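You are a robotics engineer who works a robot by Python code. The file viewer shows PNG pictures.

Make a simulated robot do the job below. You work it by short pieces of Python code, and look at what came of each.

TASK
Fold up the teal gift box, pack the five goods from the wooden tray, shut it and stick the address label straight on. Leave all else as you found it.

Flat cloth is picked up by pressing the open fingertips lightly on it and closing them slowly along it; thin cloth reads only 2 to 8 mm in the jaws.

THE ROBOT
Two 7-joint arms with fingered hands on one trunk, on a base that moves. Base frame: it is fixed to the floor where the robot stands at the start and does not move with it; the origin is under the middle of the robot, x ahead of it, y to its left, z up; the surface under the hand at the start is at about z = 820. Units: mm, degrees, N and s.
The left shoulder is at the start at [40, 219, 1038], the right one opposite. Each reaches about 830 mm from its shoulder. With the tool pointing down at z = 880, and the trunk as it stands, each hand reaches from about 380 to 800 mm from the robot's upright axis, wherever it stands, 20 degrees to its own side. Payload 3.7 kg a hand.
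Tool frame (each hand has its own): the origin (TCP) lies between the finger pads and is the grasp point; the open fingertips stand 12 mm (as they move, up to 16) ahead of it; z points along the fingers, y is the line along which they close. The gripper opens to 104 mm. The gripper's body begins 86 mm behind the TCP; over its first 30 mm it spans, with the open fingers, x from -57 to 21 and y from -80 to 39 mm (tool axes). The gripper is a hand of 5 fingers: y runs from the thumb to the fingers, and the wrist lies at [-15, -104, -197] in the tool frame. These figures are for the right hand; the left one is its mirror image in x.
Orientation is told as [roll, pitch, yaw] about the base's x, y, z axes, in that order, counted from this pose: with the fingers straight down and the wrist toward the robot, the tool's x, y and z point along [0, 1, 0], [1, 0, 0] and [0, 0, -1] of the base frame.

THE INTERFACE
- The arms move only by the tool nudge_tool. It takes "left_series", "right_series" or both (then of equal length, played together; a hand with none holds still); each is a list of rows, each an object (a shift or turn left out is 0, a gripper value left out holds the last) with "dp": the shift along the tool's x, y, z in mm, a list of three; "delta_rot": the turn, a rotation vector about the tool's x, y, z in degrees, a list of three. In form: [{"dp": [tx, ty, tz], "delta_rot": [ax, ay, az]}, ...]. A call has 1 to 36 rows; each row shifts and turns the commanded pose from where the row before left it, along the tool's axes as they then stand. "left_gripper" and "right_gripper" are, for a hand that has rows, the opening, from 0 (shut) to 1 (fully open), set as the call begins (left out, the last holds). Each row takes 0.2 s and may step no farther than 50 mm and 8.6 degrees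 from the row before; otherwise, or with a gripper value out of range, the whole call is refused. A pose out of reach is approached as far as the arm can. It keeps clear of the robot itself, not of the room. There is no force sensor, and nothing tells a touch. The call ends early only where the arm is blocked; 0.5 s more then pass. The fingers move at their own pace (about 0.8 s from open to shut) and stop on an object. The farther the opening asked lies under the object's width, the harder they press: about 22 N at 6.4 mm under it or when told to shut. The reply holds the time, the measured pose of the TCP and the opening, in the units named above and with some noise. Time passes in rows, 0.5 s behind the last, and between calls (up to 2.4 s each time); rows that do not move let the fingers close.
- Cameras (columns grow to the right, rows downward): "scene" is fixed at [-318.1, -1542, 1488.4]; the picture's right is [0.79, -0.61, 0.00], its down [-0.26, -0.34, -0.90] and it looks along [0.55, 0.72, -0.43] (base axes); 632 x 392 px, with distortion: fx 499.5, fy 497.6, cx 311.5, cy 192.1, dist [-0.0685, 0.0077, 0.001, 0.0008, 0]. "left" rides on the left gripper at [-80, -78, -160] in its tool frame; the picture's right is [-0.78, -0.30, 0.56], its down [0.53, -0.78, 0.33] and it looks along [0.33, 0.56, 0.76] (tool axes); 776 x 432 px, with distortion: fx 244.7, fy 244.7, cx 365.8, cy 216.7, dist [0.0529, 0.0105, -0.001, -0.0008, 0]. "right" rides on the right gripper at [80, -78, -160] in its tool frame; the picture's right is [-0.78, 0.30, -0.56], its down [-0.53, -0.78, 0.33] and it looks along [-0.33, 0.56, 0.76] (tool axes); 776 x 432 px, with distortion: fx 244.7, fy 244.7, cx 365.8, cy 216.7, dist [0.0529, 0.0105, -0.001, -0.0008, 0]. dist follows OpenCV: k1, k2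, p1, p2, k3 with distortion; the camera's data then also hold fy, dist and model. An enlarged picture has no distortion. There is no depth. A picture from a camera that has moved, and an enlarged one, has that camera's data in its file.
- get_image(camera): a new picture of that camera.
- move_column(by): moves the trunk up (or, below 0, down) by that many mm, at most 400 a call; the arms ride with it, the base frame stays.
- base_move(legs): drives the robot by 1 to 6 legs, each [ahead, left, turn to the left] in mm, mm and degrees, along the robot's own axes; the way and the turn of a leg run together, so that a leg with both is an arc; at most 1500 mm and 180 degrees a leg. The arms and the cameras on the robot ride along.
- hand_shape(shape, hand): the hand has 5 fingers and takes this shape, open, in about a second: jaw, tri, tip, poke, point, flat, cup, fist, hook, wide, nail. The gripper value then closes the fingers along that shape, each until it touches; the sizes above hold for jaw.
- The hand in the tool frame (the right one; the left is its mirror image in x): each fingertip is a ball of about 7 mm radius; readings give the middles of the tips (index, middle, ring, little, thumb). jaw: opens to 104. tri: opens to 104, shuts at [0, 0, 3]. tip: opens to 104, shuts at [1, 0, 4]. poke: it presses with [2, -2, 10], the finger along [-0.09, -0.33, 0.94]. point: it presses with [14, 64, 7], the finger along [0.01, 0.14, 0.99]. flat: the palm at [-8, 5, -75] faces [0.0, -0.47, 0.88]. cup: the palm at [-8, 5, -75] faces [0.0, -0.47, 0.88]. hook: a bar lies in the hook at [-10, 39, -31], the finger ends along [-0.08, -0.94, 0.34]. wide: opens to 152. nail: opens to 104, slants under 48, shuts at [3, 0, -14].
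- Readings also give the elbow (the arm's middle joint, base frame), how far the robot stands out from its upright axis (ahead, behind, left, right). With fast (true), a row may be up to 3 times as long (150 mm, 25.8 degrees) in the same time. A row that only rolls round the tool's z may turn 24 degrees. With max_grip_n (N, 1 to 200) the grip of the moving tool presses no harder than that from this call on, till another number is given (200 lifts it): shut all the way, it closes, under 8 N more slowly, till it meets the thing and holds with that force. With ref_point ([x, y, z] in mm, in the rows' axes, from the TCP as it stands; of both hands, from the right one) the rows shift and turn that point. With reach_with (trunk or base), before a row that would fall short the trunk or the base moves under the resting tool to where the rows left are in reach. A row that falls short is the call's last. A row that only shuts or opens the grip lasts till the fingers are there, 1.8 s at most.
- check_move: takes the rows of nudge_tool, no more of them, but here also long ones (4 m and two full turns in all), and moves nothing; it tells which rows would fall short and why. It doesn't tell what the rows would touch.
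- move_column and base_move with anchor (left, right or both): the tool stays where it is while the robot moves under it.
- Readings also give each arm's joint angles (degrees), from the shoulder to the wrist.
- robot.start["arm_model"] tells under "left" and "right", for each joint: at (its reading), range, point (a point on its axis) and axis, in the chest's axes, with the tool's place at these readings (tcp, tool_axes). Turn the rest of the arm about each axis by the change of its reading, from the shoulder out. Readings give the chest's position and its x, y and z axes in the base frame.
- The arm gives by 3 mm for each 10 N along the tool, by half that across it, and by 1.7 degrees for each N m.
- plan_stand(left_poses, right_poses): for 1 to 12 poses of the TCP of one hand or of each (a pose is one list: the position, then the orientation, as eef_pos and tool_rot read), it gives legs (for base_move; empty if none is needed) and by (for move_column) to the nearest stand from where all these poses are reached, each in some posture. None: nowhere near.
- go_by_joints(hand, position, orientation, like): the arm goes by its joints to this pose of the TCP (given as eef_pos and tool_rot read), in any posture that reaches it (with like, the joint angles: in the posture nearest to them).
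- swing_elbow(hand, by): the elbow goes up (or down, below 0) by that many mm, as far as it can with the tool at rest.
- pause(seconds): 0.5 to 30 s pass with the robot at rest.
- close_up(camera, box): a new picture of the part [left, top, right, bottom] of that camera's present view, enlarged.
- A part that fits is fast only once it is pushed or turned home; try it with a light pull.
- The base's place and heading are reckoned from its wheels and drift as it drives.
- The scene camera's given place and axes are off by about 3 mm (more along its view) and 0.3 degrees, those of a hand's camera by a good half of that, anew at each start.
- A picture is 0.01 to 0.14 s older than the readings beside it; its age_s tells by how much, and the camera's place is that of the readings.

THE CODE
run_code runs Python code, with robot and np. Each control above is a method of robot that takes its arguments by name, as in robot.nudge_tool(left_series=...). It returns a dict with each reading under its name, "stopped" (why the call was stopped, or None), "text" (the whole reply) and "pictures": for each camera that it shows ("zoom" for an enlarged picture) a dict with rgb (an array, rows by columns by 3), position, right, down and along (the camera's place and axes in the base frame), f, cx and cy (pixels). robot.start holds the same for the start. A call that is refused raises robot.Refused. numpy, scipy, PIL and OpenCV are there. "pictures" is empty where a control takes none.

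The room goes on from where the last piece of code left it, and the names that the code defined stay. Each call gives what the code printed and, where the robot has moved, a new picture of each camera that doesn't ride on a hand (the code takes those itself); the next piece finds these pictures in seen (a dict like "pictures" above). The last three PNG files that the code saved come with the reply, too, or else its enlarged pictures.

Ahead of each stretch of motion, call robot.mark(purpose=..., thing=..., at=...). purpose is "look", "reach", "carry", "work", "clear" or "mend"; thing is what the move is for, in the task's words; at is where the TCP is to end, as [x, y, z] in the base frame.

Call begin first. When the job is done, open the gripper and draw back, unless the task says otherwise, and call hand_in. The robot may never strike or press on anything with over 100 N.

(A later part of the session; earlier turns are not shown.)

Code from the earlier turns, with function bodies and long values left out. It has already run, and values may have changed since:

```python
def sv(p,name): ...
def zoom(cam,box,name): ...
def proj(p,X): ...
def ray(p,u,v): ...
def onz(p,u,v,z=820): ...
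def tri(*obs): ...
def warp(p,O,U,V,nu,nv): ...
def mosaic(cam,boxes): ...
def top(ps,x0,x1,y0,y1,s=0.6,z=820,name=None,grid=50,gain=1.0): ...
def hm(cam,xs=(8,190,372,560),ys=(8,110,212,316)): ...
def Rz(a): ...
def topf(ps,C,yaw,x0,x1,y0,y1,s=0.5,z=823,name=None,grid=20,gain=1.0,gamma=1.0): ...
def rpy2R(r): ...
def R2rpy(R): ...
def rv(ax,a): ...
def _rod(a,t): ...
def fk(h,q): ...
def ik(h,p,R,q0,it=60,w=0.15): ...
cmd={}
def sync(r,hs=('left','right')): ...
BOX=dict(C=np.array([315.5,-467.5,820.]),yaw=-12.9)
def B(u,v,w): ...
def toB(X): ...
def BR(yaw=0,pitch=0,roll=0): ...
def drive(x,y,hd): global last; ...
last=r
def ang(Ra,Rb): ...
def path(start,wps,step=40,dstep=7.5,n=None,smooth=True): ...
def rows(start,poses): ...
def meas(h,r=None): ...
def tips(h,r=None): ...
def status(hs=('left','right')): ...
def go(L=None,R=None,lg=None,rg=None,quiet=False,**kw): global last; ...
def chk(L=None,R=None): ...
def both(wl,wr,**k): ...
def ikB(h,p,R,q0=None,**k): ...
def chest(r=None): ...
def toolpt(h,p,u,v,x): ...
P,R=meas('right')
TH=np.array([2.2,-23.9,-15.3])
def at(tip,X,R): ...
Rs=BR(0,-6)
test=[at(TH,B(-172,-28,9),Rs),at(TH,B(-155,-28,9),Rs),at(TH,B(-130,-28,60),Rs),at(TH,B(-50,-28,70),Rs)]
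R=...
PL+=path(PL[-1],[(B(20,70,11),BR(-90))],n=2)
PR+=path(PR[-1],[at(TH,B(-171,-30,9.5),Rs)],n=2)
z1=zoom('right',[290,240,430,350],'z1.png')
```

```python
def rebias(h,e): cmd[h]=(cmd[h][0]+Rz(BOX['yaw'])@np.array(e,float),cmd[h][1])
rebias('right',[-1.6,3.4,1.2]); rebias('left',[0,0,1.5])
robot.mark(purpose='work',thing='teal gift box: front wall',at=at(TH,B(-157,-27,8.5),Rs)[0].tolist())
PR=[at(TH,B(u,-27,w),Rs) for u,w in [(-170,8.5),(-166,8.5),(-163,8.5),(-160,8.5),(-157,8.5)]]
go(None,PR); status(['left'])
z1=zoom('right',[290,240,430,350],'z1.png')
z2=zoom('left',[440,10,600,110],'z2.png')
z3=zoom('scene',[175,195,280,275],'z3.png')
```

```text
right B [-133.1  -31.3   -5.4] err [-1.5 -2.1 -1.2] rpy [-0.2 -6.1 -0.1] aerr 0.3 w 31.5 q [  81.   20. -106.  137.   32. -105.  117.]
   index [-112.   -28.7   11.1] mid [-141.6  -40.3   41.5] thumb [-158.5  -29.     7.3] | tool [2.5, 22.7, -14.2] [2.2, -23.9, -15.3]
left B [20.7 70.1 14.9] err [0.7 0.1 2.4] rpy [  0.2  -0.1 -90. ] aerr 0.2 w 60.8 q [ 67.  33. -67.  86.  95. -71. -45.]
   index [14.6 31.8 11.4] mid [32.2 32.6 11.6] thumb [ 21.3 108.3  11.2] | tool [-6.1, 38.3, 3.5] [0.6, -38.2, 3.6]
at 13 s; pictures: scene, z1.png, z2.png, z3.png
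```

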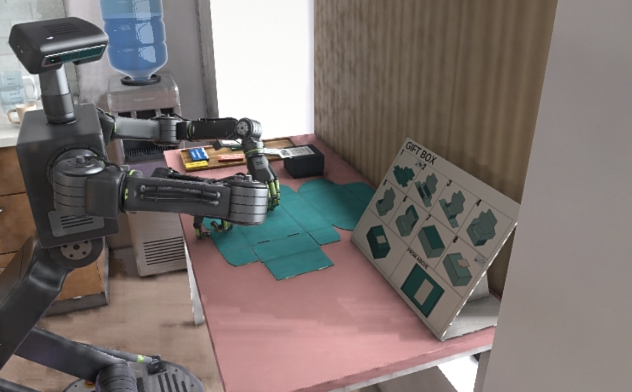

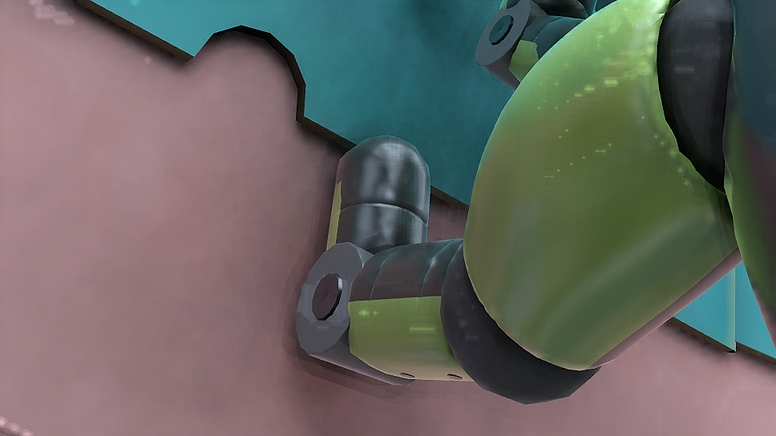

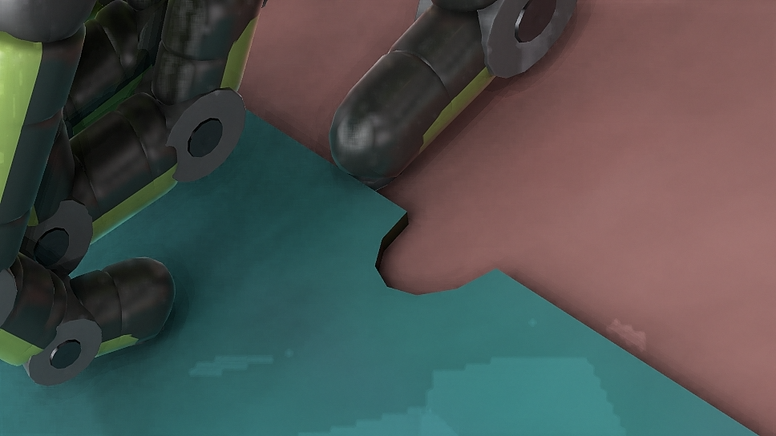

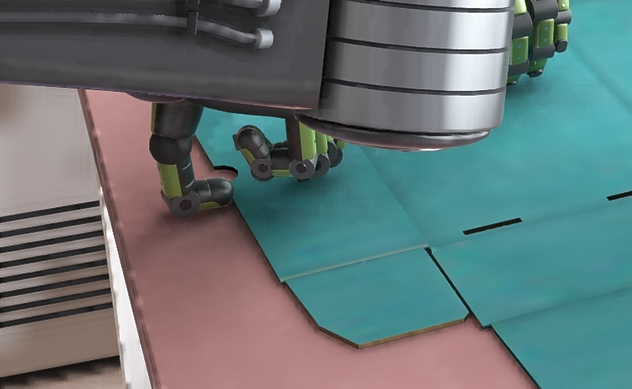

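```python
z2=zoom('left',[480,0,610,75],'z2.png')
R3=hm('right');L3=hm('left')
_=topf(L3,BOX['C'],BOX['yaw'],-240,200,-320,320,s=0.5,name='a.png',gain=1.2)
_=topf(R3,BOX['C'],BOX['yaw'],-240,200,-320,320,s=0.5,name='b.png')
for i in range(3):
    r=robot.get_image(camera='left'); print({k:r[k] for k in r if 'eef' in k or 'tool_rot' in k})
```

```text
{}
{}
{}
at 13 s; pictures: z2.png, a.png, b.png
```

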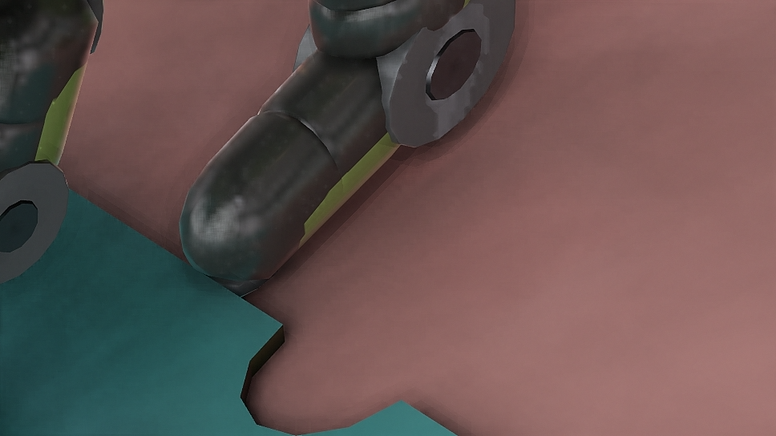

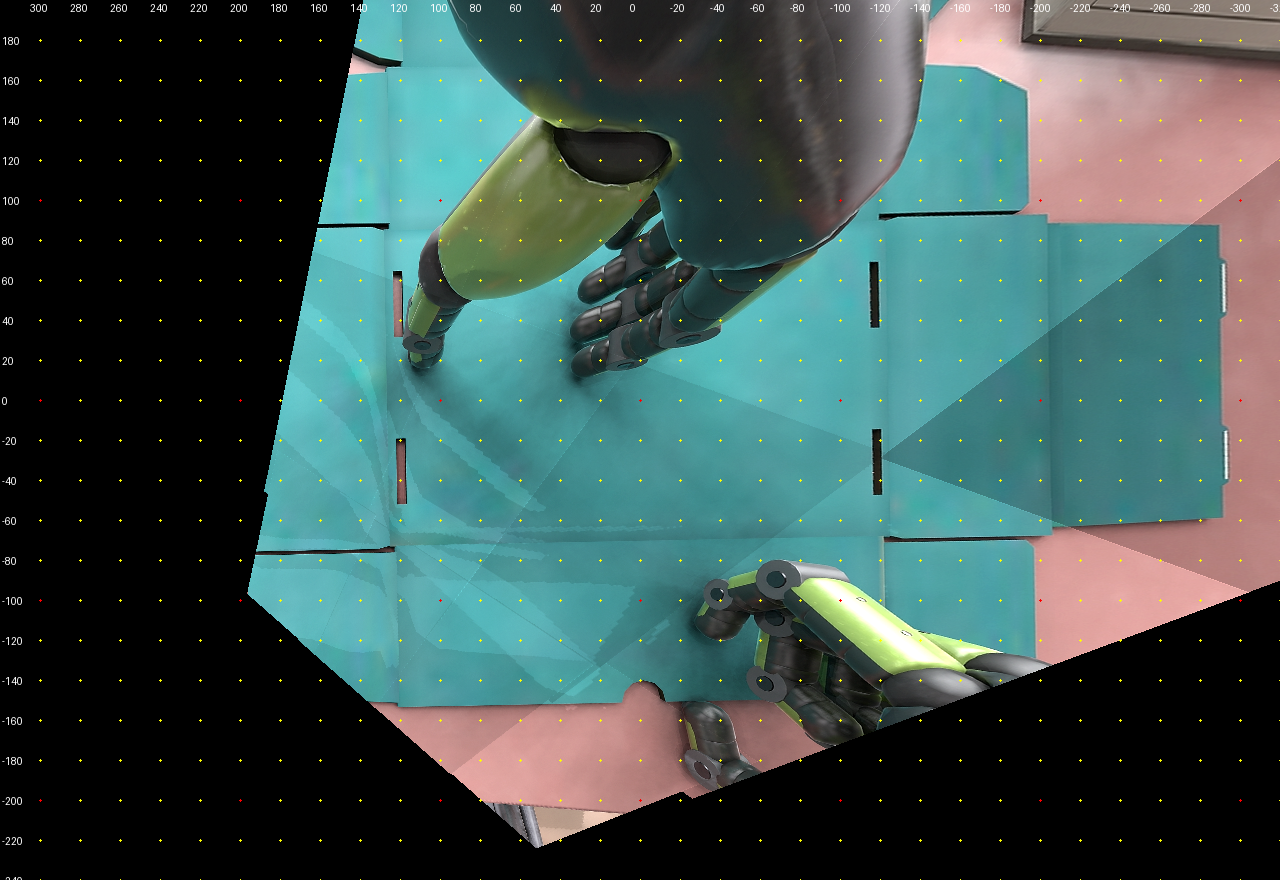

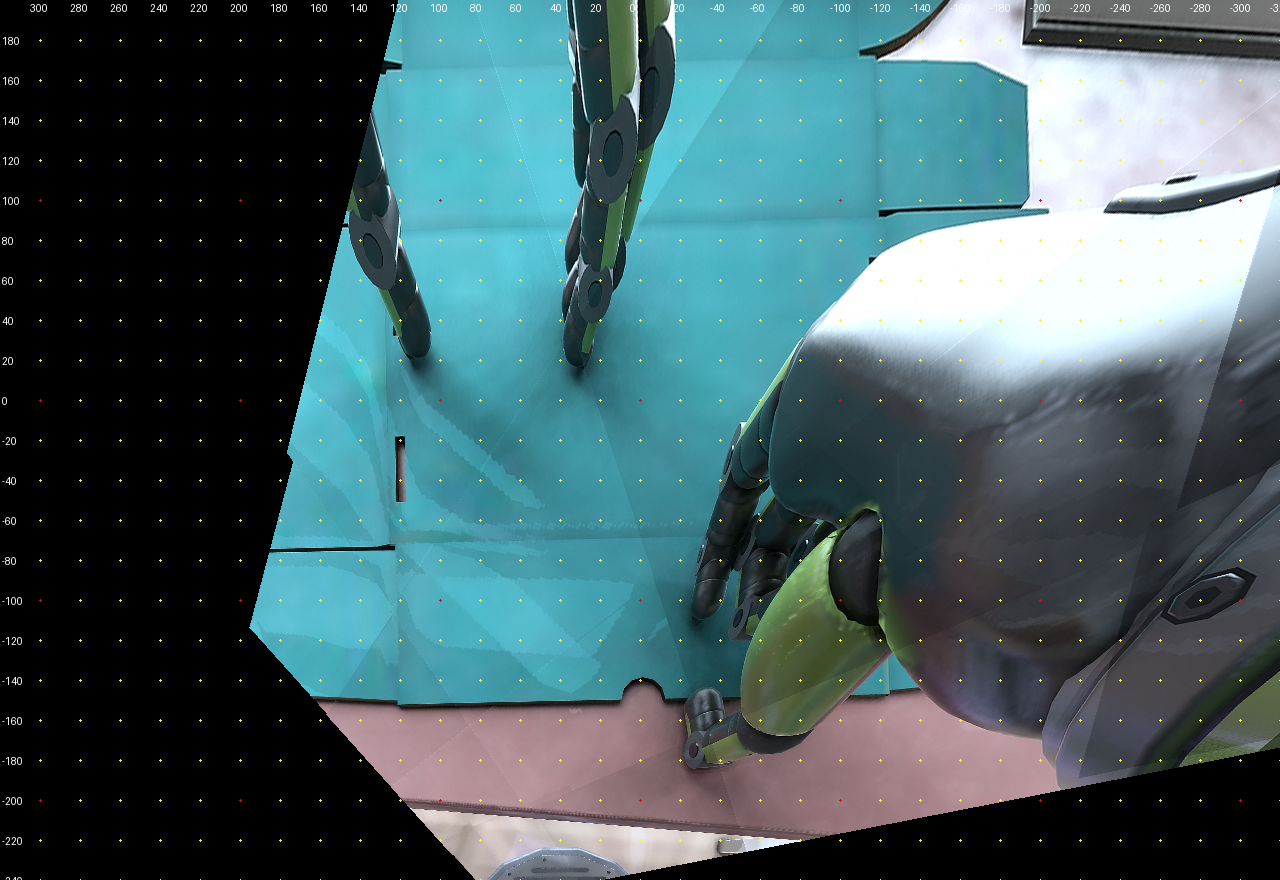

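```python
def triB(*o):
    X,e=tri(*o); return toB(X),e
print('hub',triB((z2,455,64),(z1,327,296)))
print('tip',triB((z2,238,222),(z1,385,180)))
print('notch corner',triB((z2,283,323),(z1,304,117)), triB((z2,402,401),(z1,192,58)))
print('nail on edge plane', [toB(onz(z2,243,294,820+w)) for w in (0,1,2,3,4)])
print('reading tip',proj(z2,B(*tips('right')[4])),proj(z1,B(*tips('right')[4])))
z4=zoom('left',[505,28,555,58],'z4.png')
```

```text
hub (array([-178.4,  -21.3,   12.4]), [0.4, 0.4])
tip (array([-154.9,  -28.2,    7.8]), [0.4, 0.4])
notch corner (array([-150. ,  -11.8,    4.2]), [0.3, 0.3]) (array([-150.5,   10.1,    3.8]), [0.1, 0.1])
nail on edge plane [array([-152.5,  -24.3,    0. ]), array([-151.9,  -23.3,    1. ]), array([-151.4,  -22.3,    2. ]), array([-150.9,  -21.3,    3. ]), array([-150.4,  -20.3,    4. ])]
reading tip [258.9 200.2] [378.8 202.7]
at 13 s; pictures: z4.png
```

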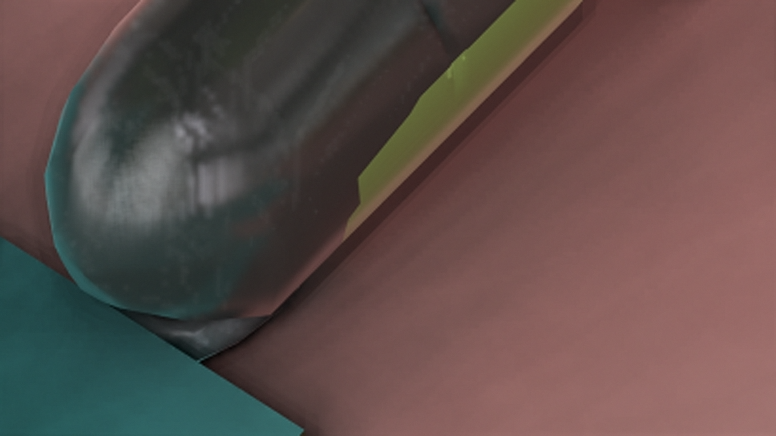

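```python
robot.mark(purpose='work',thing='teal gift box: front wall',at=at(TH,B(-153,-27,21),Rs)[0].tolist())
PL=[(B(20,70,11),BR(-90))]
PR=[at(TH,B(u,-27,w),Rs) for u,w in [(-157,8.5),(-156.7,10),(-156.2,12),(-155.5,14.5),(-154.5,17.5),(-153,21)]]
go(PL,PR)
z1=zoom('right',[290,240,430,350],'z1.png')
z2=zoom('left',[440,0,600,100],'z2.png')
z3=zoom('scene',[175,195,280,275],'z3.png')
```

```text
left B [21.3 69.9 14.8] err [ 1.3 -0.1  3.8] rpy [  0.2  -0.2 -89.9] aerr 0.3 w 62.3 q [ 67.  33. -67.  86.  95. -71. -45.]
   index [14.7 31.8 11.5] mid [32.9 32.4 11.6] thumb [ 21.8 108.   11.1] | tool [-6.7, 38.0, 3.4] [0.6, -38.2, 3.6]
right B [-126.7  -31.4    8.1] err [ 0.9 -2.2 -0.2] rpy [-0.2 -6.2 -0.1] aerr 0.3 w 31.5 q [  82.   20. -104.  137.   34. -105.  116.]
   index [-105.7  -28.9   24.7] mid [-135.3  -40.4   55. ] thumb [-152.1  -29.1   20.7] | tool [2.5, 22.7, -14.2] [2.2, -23.9, -15.3]
at 15 s; pictures: scene, z1.png, z2.png, z3.png
```

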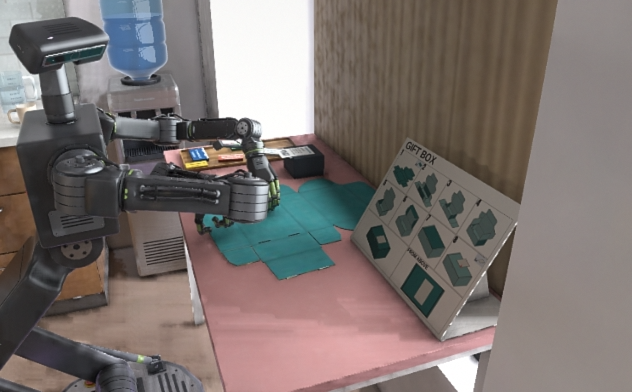

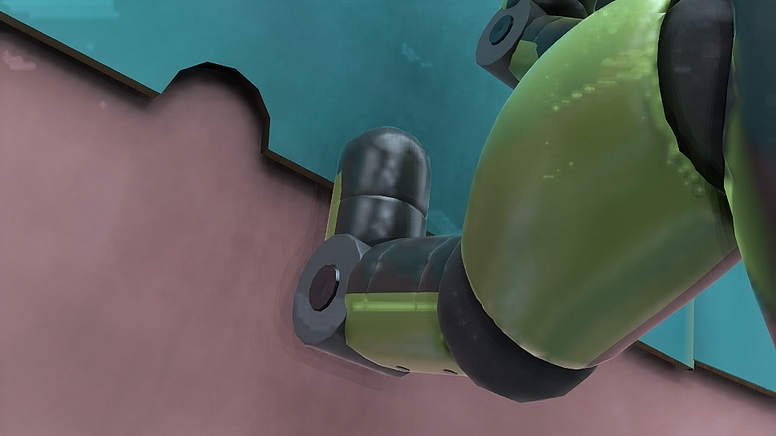

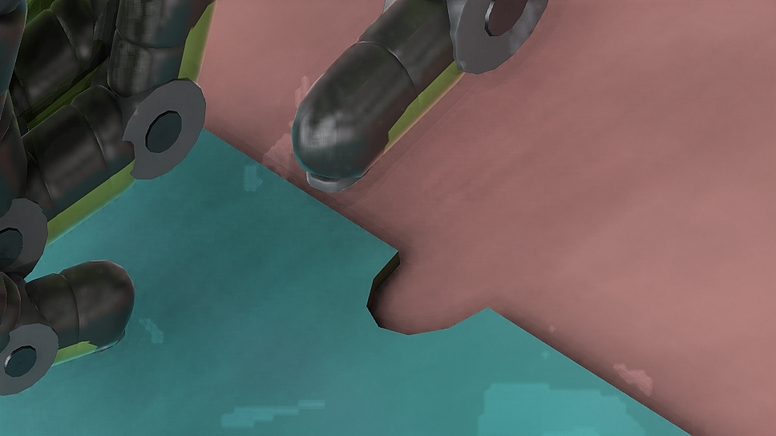

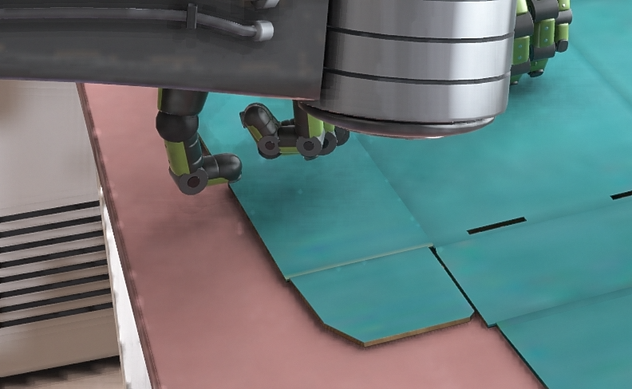

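```python
rebias('right',[0.9,-2.2,-0.2])
Rs=BR(0,-8)
robot.mark(purpose='mend',thing='teal gift box: front wall',at=at(TH,B(-153,-29,10),Rs)[0].tolist())
PR=[at(TH,B(u,-29,w),Rs) for u,w in [(-161,15),(-162,8),(-161,4.5),(-158,4.5),(-155,4.5),(-153,4.5)]]
go(None,PR)
z1=zoom('right',[290,240,430,350],'z1.png')
z2=zoom('left',[480,10,580,70],'z2.png')
z3=zoom('scene',[175,195,280,275],'z3.png')
```

```text
right B [-130.5  -30.4   -4.3] err [-3.3  0.8  3. ] rpy [-0.2 -7.7 -0. ] aerr 0.4 w 31.6 q [  81.   20. -108.  137.   30. -105.  118.]
   index [-109.9  -27.8   12.8] mid [-140.4  -39.4   42.3] thumb [-156.3  -28.1    7.7] | tool [2.5, 22.7, -14.2] [2.2, -23.9, -15.3]
at 16 s; pictures: scene, z1.png, z2.png, z3.png
```

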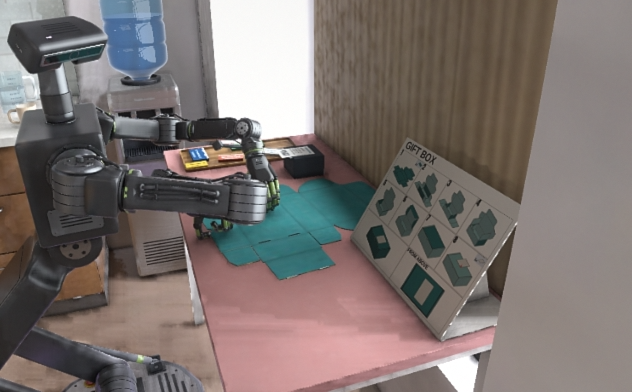

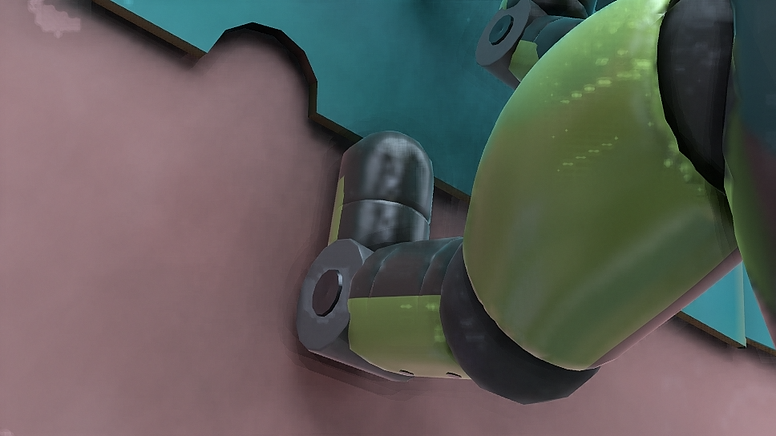

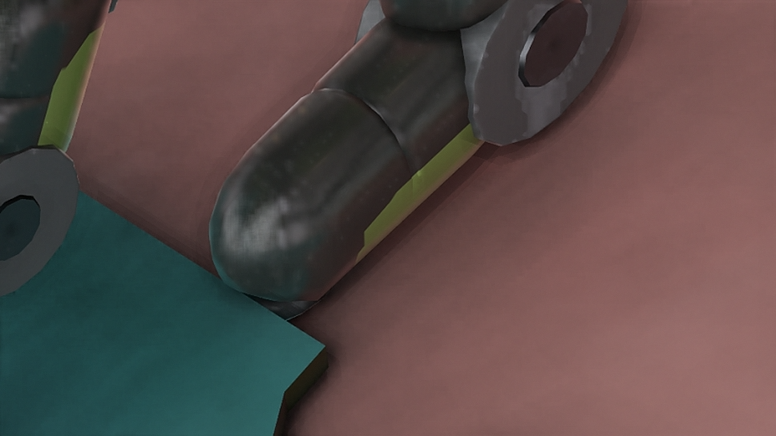

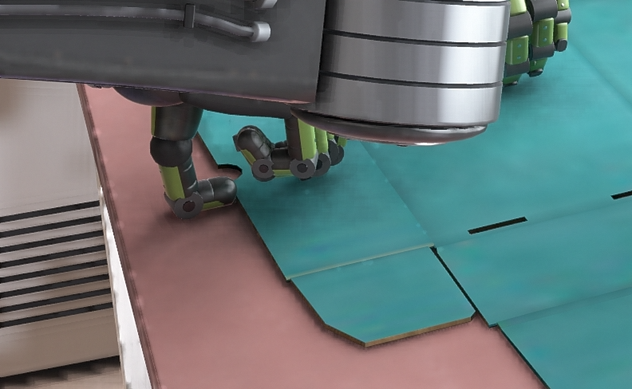

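```python
PR=[at(TH,B(u,-29,w),Rs) for u,w in [(-151.5,4.5),(-151,5.5),(-151.5,7.5),(-152,9.5),(-152.3,11.5),(-152.3,12.5)]]
go(None,PR); status(['left'])
z1=zoom('right',[290,240,430,350],'z1.png')
z2=zoom('left',[480,10,580,70],'z2.png')
z3=zoom('scene',[175,195,280,275],'z3.png')
```

```text
right B [-128.4  -30.9   -2.2] err [-1.9  0.3 -2.9] rpy [-0.3 -8.   0.1] aerr 0.3 w 31.6 q [  81.   20. -107.  137.   30. -106.  118.]
   index [-107.9  -28.3   15. ] mid [-138.5  -39.9   44.4] thumb [-154.5  -28.7    8.4] | tool [2.5, 22.7, -14.2] [2.2, -24.3, -14.1]
left B [20.9 69.5 15. ] err [ 0.9 -0.5  4. ] rpy [  0.3  -0.2 -89.9] aerr 0.4 w 62.5 q [ 67.  32. -67.  86.  95. -70. -45.]
   index [13.2 30.1 11.1] mid [32.5 32.  11.8] thumb [ 21.5 107.7  11.3] | tool [-7.8, 39.3, 4.0] [0.6, -38.2, 3.6]
at 18 s; pictures: scene, z1.png, z2.png, z3.png
```

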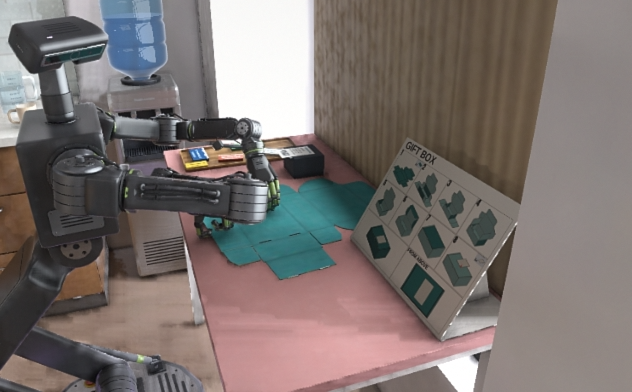

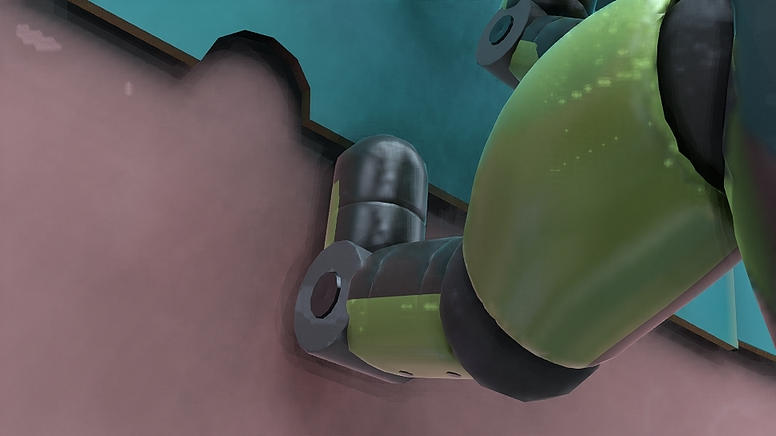

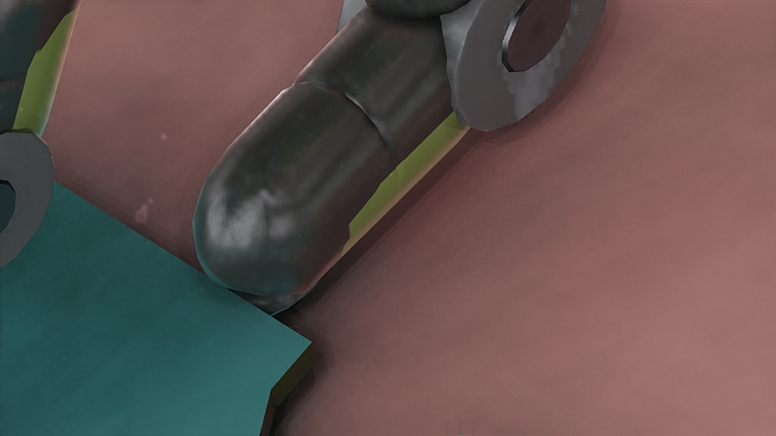

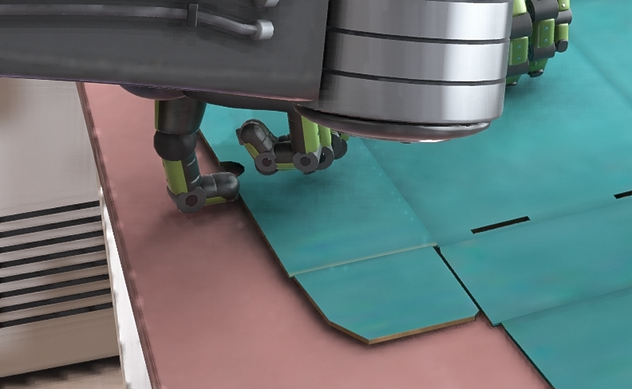

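```python
L3=hm('left')
_=topf(L3,BOX['C'],BOX['yaw'],-180,120,-220,180,s=0.3,z=823.5,name='a.png',gain=1.2,grid=10)
z3=zoom('scene',[290,165,395,230],'z3.png')
```

```text
at 18 s; pictures: a.png, z3.png
```

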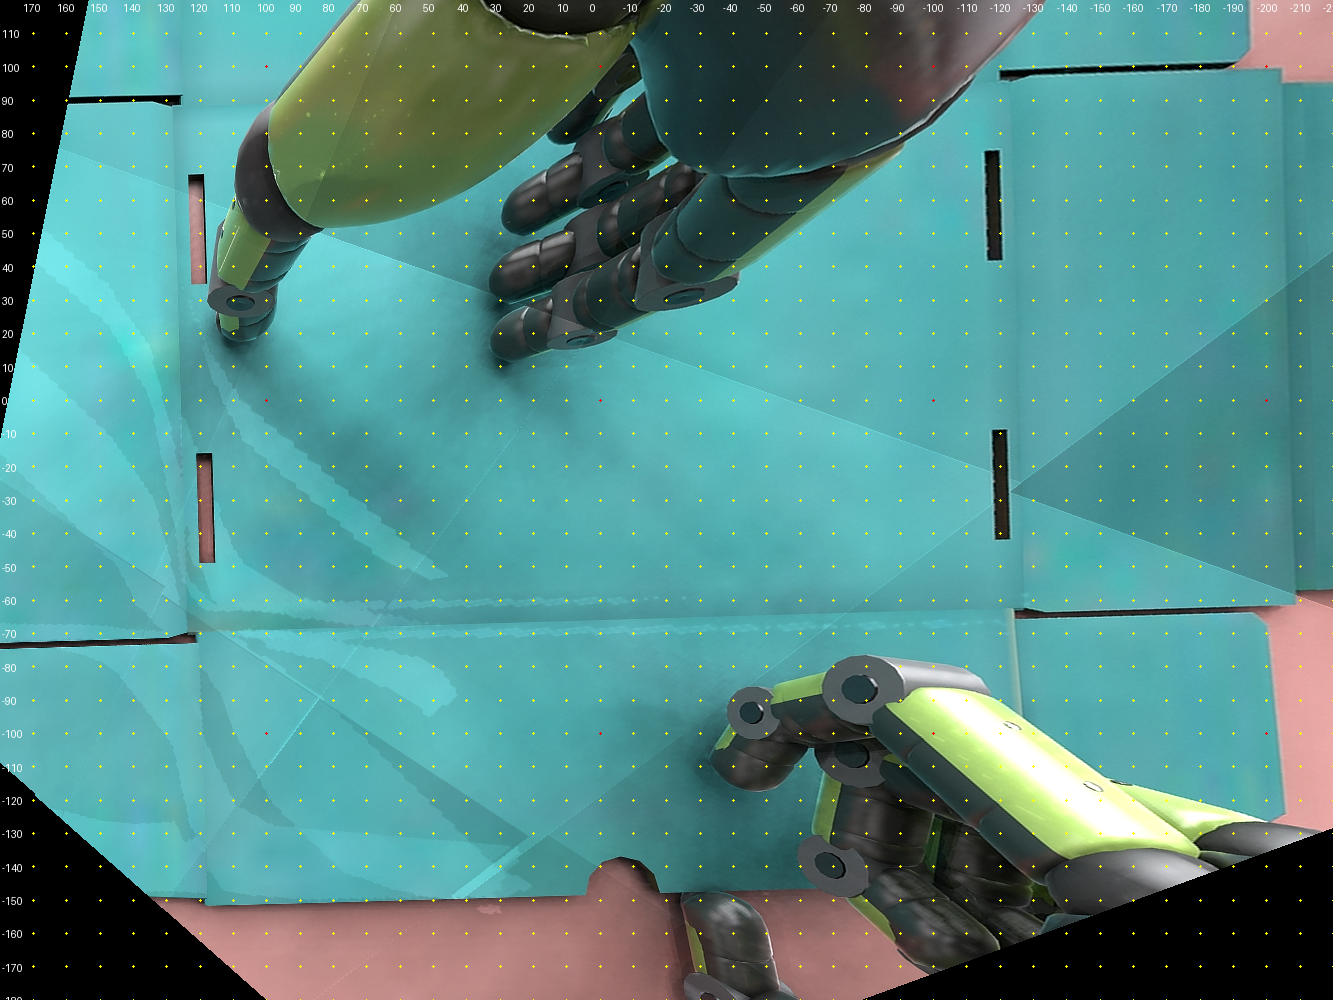

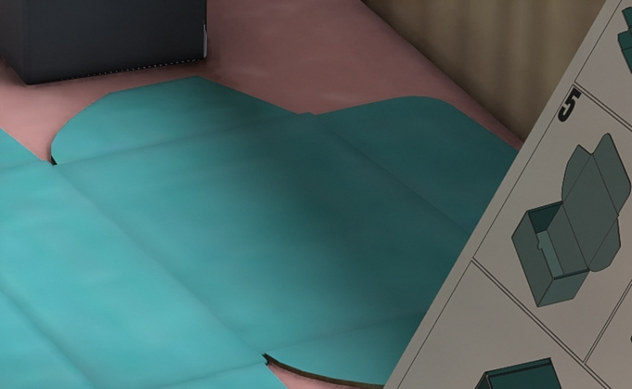

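```python
def about(pose,P,ax,a):
    M=rv(ax,a); return (P+M@(pose[0]-P),M@pose[1])
def Bd(u,v,w): return Rz(BOX['yaw'])@np.array([u,v,w],float)
Pc=B(-64.5,-29,2.0); axv=Rz(1.7)@Bd(0,1,0)
p0=cmd['right']
PR=[about(p0,Pc,axv,a) for a in (2,5,9,14,20,26,32,38,44,48)]
r=chk(None,PR)
if 'fall short' not in r['text']:
    robot.mark(purpose='work',thing='teal gift box: front wall',at=PR[-1][0].tolist())
    go(None,PR); status(['left'])
    z1=robot.get_image(camera='right')['pictures']['right'];sv(z1,'z1.png')
    z2=robot.get_image(camera='left')['pictures']['left'];sv(z2,'z2.png')
    z3=zoom('scene',[175,195,280,275],'z3.png')
```

```text
every row is in reach
right fingertips at the last pose, as now bent (base frame): [[227.0, -477.0, 863.0], [226.0, -487.0, 905.0], [225.0, -503.0, 914.0], [226.0, -514.0, 921.0], [193.0, -469.0, 894.0]]
right B [-106.4  -29.6   47.3] err [0.6 1.  0.1] rpy [-1.9 39.9 -0.6] aerr 0.2 w 31.0 q [ 84.  24. -85. 104.  88. -96.  80.]
   index [-79.9 -26.9  43.6] mid [-78.5 -37.5  86.2] thumb [-114.5  -27.1   73.7] | tool [2.5, 22.7, -14.2] [1.9, -23.2, -15.1]
left B [19.  70.6 14.3] err [-1.   0.6  3.3] rpy [  0.3  -0.3 -90.1] aerr 0.4 w 62.0 q [ 67.  33. -67.  86.  95. -71. -45.]
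   index [12.3 32.1  9.9] mid [30.4 33.  11.2] thumb [ 19.6 108.7  10.5] | tool [-6.6, 38.5, 4.6] [0.6, -38.2, 3.6]
at 20 s; pictures: scene, z1.png, z2.png, z3.png
```

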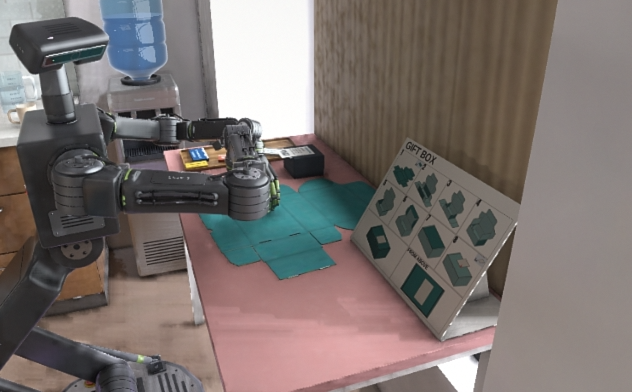

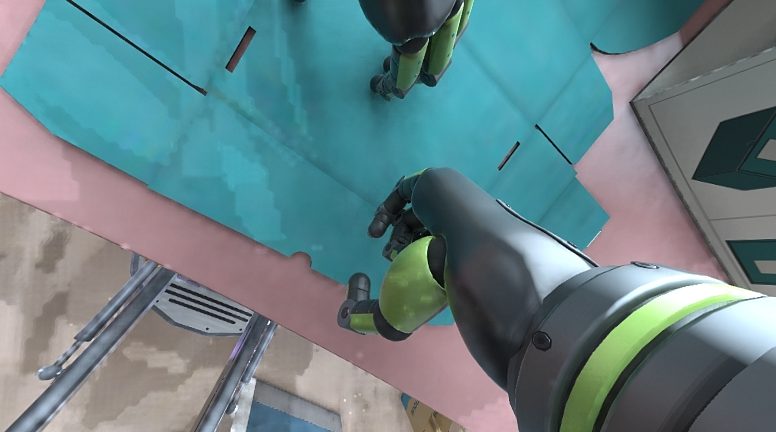

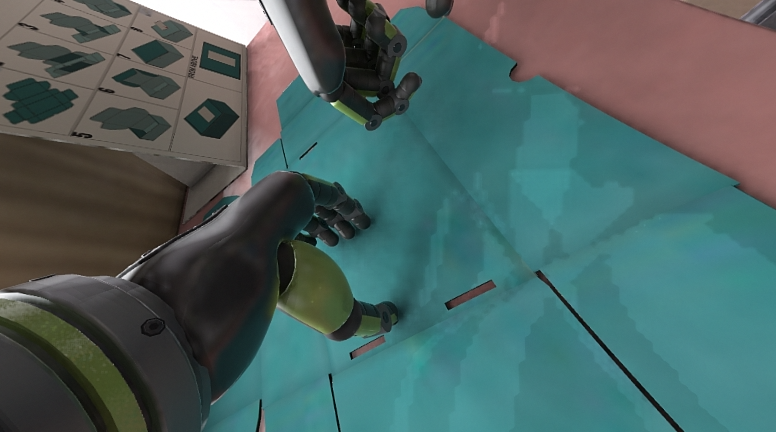

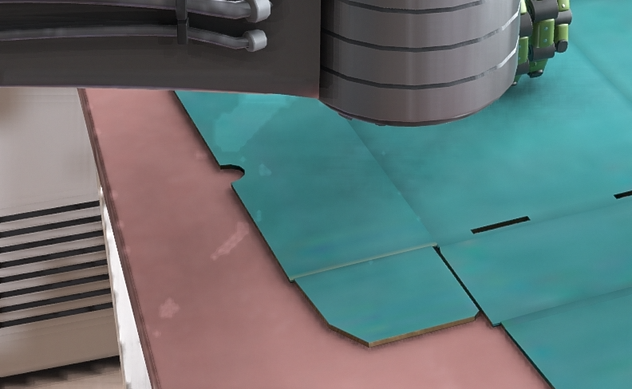

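```python
Cb=B(13.5,0.2,0); yb=BOX['yaw']+1.7
Ct=B(-158,0,0); yt=-17.1
x0,y0,h0=last['robot x, y, heading']
Tn=Ct+Rz(yt-yb)@(np.array([x0,y0,820])-Cb)
print(Ct,Tn,h0+yt-yb)
eL=(meas('left')[0]-cmd['left'][0]); 
robot.mark(purpose='carry',thing='teal gift box (to the table edge)',at=(Ct+Rz(yt-yb)@(cmd['left'][0]-Cb)).tolist())
r=drive(Tn[0],Tn[1],h0+yt-yb); print(r['text'])
BOX['C']=Ct;BOX['yaw']=yt
status()
L3=hm('left');R3=hm('right')
_=topf(R3+L3,BOX['C'],BOX['yaw'],-200,200,-320,320,s=0.5,z=823.5,name='a.png',gain=1.1)
```

```text
[ 158.  -431.8  820. ] [-301.9 -274.1  820. ] -18.300000000000004
t: 22.4
left_eef_pos: [185.5, -365.4, 834.5]
left_tool_rot: [0.2, -0.1, -108.7]
left_width: 62.6
left_shape: jaw
left_fingertips: [[-6.0, 38.4, 3.9], [11.5, 37.5, 3.4], [27.3, 38.5, -0.2], [42.9, 40.3, -12.4], [0.6, -38.2, 3.6]]
left_joint angles: [67.1, 32.5, -67.0, 86.4, 95.1, -70.7, -44.6]
left_elbow: [100.3, -13.6, 996.9]
right_eef_pos: [31.6, -421.4, 868.5]
right_tool_rot: [-2.1, 39.8, -19.1]
right_width: 31.0
right_shape: nail
right_fingertips: [[2.5, 22.7, -14.2], [-9.2, -3.5, -47.5], [-24.7, -6.9, -55.8], [-36.5, -7.9, -62.3], [1.9, -23.2, -15.1]]
right_joint angles: [84.3, 23.6, -85.2, 103.8, 88.0, -95.7, 79.8]
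right_elbow: [-86.7, -690.1, 1068.1]
trunk travel left (down, up): [-335.0, 136.0]
robot x, y, heading: [-307.1, -272.0, -18.0]
stands out: [558.0, 382.0, 451.0, 386.0]
chest position: [-301.1, -274.5, 1097.2]
chest axes: [[0.9496, -0.3134, -0.0016], [0.3134, 0.9496, -0.0004], [0.0016, -0.0001, 1.0]]
left B [ 6.8 71.5 14.5] err [0. 0. 0.] rpy [  0.2  -0.1 -91.6] aerr 0.0 w 62.6 q [ 67.  32. -67.  86.  95. -71. -45.]
   index [-0.3 33.3 10.6] mid [17.2 33.7 11.2] thumb [  8.4 109.7  10.8] | tool [-6.0, 38.4, 3.9] [0.6, -38.2, 3.6]
right B [-123.9  -27.3   48.5] err [0. 0. 0.] rpy [-2.1 39.8 -2. ] aerr 0.0 w 31.0 q [ 84.  24. -85. 104.  88. -96.  80.]
   index [-97.3 -25.2  44.8] mid [-96.2 -35.7  87.5] thumb [-132.   -24.5   74.9] | tool [2.5, 22.7, -14.2] [1.9, -23.2, -15.1]
at 22 s; pictures: scene, a.png
```

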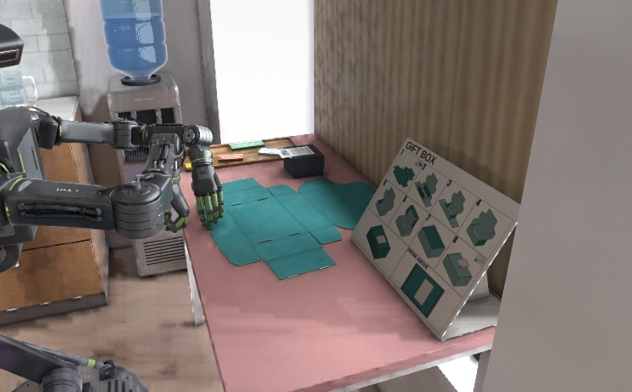

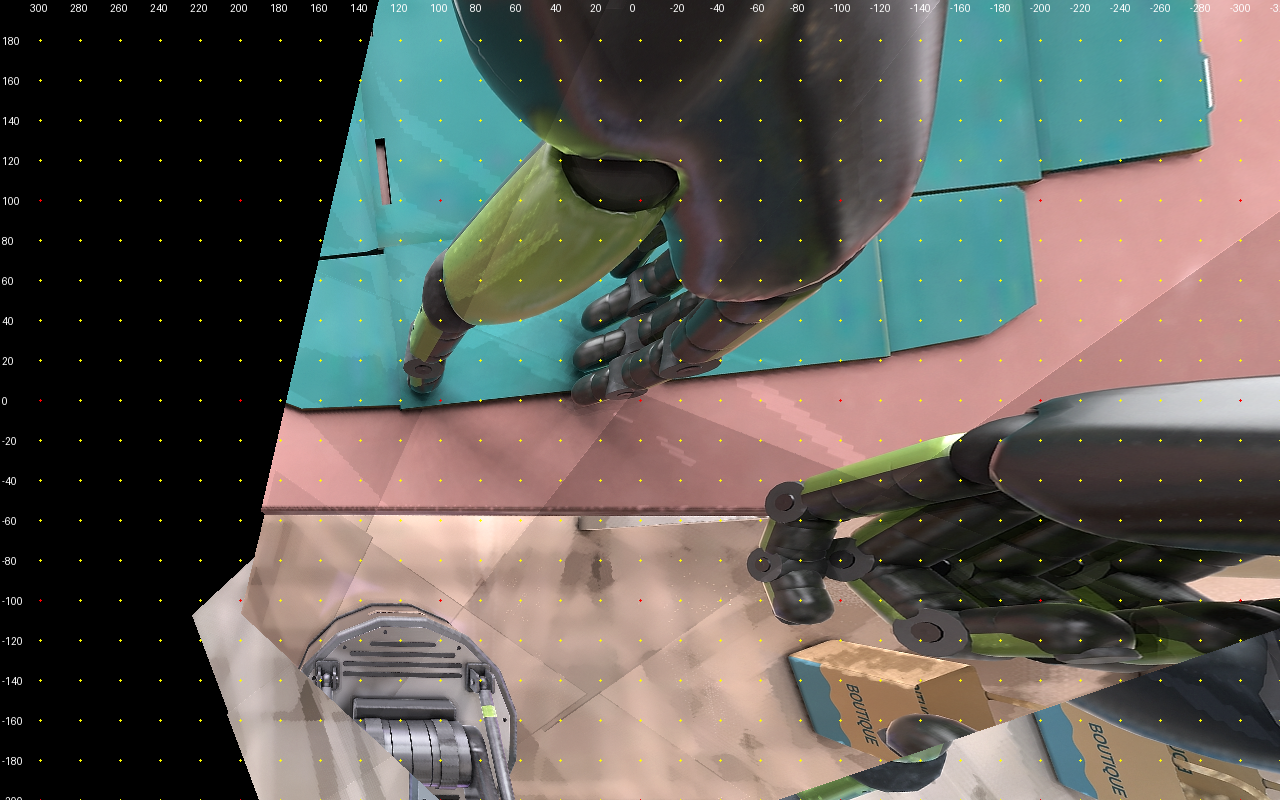

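```python
BOX['C']=B(-3,14,0)
rebias('left',[0,0,-3.5])
IXn=np.array([2.5,22.7,-14.2]); IXl=np.array([-6.4,38.0,3.5])
def blank(c,yaw,u,v,w): q=Rz(yaw)@[u,v,0]; return B(c[0]+q[0],c[1]+q[1],w)
c0=(172,0.3);y0=6.2
RL=BR(3,7);RR=BR(3,8)
tl=at(IXl,blank(c0,y0,73.5+20,245,28),RL); tr=at(IXn,blank(c0,y0,73.5+22,-255,28),RR)
PL,PR=both([(B(40,90,55),BR(-70,2)),(tl[0]+[0,0,25]-Bd(25,20,0),BR(-10,6)),tl],[(B(0,-110,80),BR(0,28)),(tr[0]+[0,0,25]-Bd(35,-15,0),BR(3,10)),tr])
r=chk(PL,PR)
if 'fall short' not in r['text']:
    robot.mark(purpose='mend',thing='teal gift box (to the table edge)',at=tl[0].tolist())
    go(PL,PR)
    L3=hm('left');R3=hm('right')
    _=topf(L3,BOX['C'],BOX['yaw'],-100,450,-360,460,s=0.6,z=823.5,name='a.png',gain=1.1)
    _=topf(R3,BOX['C'],BOX['yaw'],-100,450,-360,460,s=0.6,z=823.5,name='b.png',gain=1.1)
```

```text
right hand would fall short: row 12, 13 (row 12: the arm is stretched; short by 17.0 mm and 1.0 degrees; no clear posture reaches the last pose from here; it does with the base 100.0 mm ahead and 0.0 to the left; it does with the tool turned by [-7.0, -29.0, 0.0] degrees about the base axes; with reach_with the robot looks for a place from which the rows are in reach)
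left fingertips at the last pose, as now bent (base frame): [[461.0, -246.0, 851.0], [465.0, -230.0, 851.0], [470.0, -214.0, 855.0], [477.0, -201.0, 867.0], [388.0, -222.0, 862.0]]
right fingertips at the last pose, as now bent (base frame): [[369.0, -738.0, 847.0], [346.0, -743.0, 883.0], [339.0, -758.0, 891.0], [337.0, -769.0, 898.0], [325.0, -727.0, 854.0]]
at 22 s; pictures: scene
```

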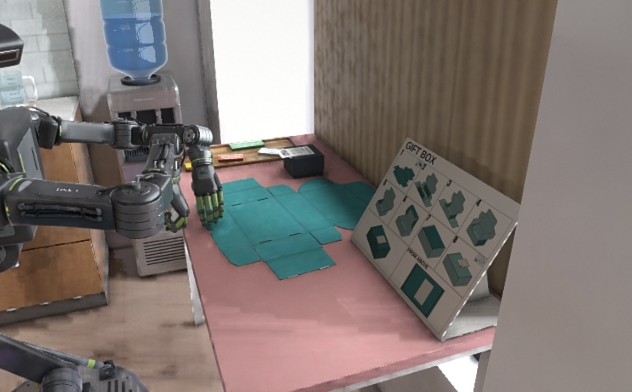

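```python
IXo=np.array([1.7,57.9,2.8])
RR=BR(3,4.5)
tr=at(IXo,blank(c0,y0,73.5+20,-255,28),RR)
PL,PR=both([(B(40,90,55),BR(-70,2)),(tl[0]+[0,0,25]-Bd(25,20,0),BR(-10,6)),tl],[(B(-10,-110,90),BR(0,28)),(tr[0]+[0,0,25]-Bd(35,-15,0),BR(3,7)),tr])
r=chk(PL,PR)
if 'fall short' not in r['text']:
    robot.mark(purpose='mend',thing='teal gift box (to the table edge)',at=tl[0].tolist())
    go(PL,PR,rg=1.0)
    L3=hm('left');R3=hm('right')
    _=topf(L3,BOX['C'],BOX['yaw'],-100,450,-360,460,s=0.6,z=823.5,name='a.png',gain=1.1)
    _=topf(R3,BOX['C'],BOX['yaw'],-100,450,-360,460,s=0.6,z=823.5,name='b.png',gain=1.1)
```

```text
every row is in reach
left fingertips at the last pose, as now bent (base frame): [[461.0, -246.0, 851.0], [465.0, -230.0, 851.0], [470.0, -214.0, 855.0], [477.0, -201.0, 867.0], [388.0, -222.0, 862.0]]
right fingertips at the last pose, as now bent (base frame): [[335.0, -728.0, 866.0], [309.0, -733.0, 901.0], [302.0, -748.0, 910.0], [299.0, -758.0, 917.0], [290.0, -717.0, 871.0]]
left B [199.7 256.9  40.6] err [-1.2 -1.5  4.5] rpy [0.1 7.  3.3] aerr 0.3 w 62.8 q [ 78.  31. -70.  55.  60. -68.  28.]
   index [237.7 253.1  32. ] mid [236.8 270.3  31.6] thumb [161.4 255.3  41.7] | tool [-6.0, 38.4, 3.9] [0.6, -38.2, 3.6]
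right B [ 235.3 -249.2   33.3] err [ 0.2 -1.4 -2. ] rpy [0.1 4.5 2.8] aerr 0.2 w 100.0 q [ 83.  20. -77.  34.  72. -58.  11.]
   index [ 288.7 -246.9   25.1] mid [ 236.  -258.5   80.9] thumb [ 176.5 -252.4   36. ] | tool [-0.3, 53.9, 4.0] [-0.3, -58.9, 1.9]
at 26 s; pictures: scene, a.png, b.png
```

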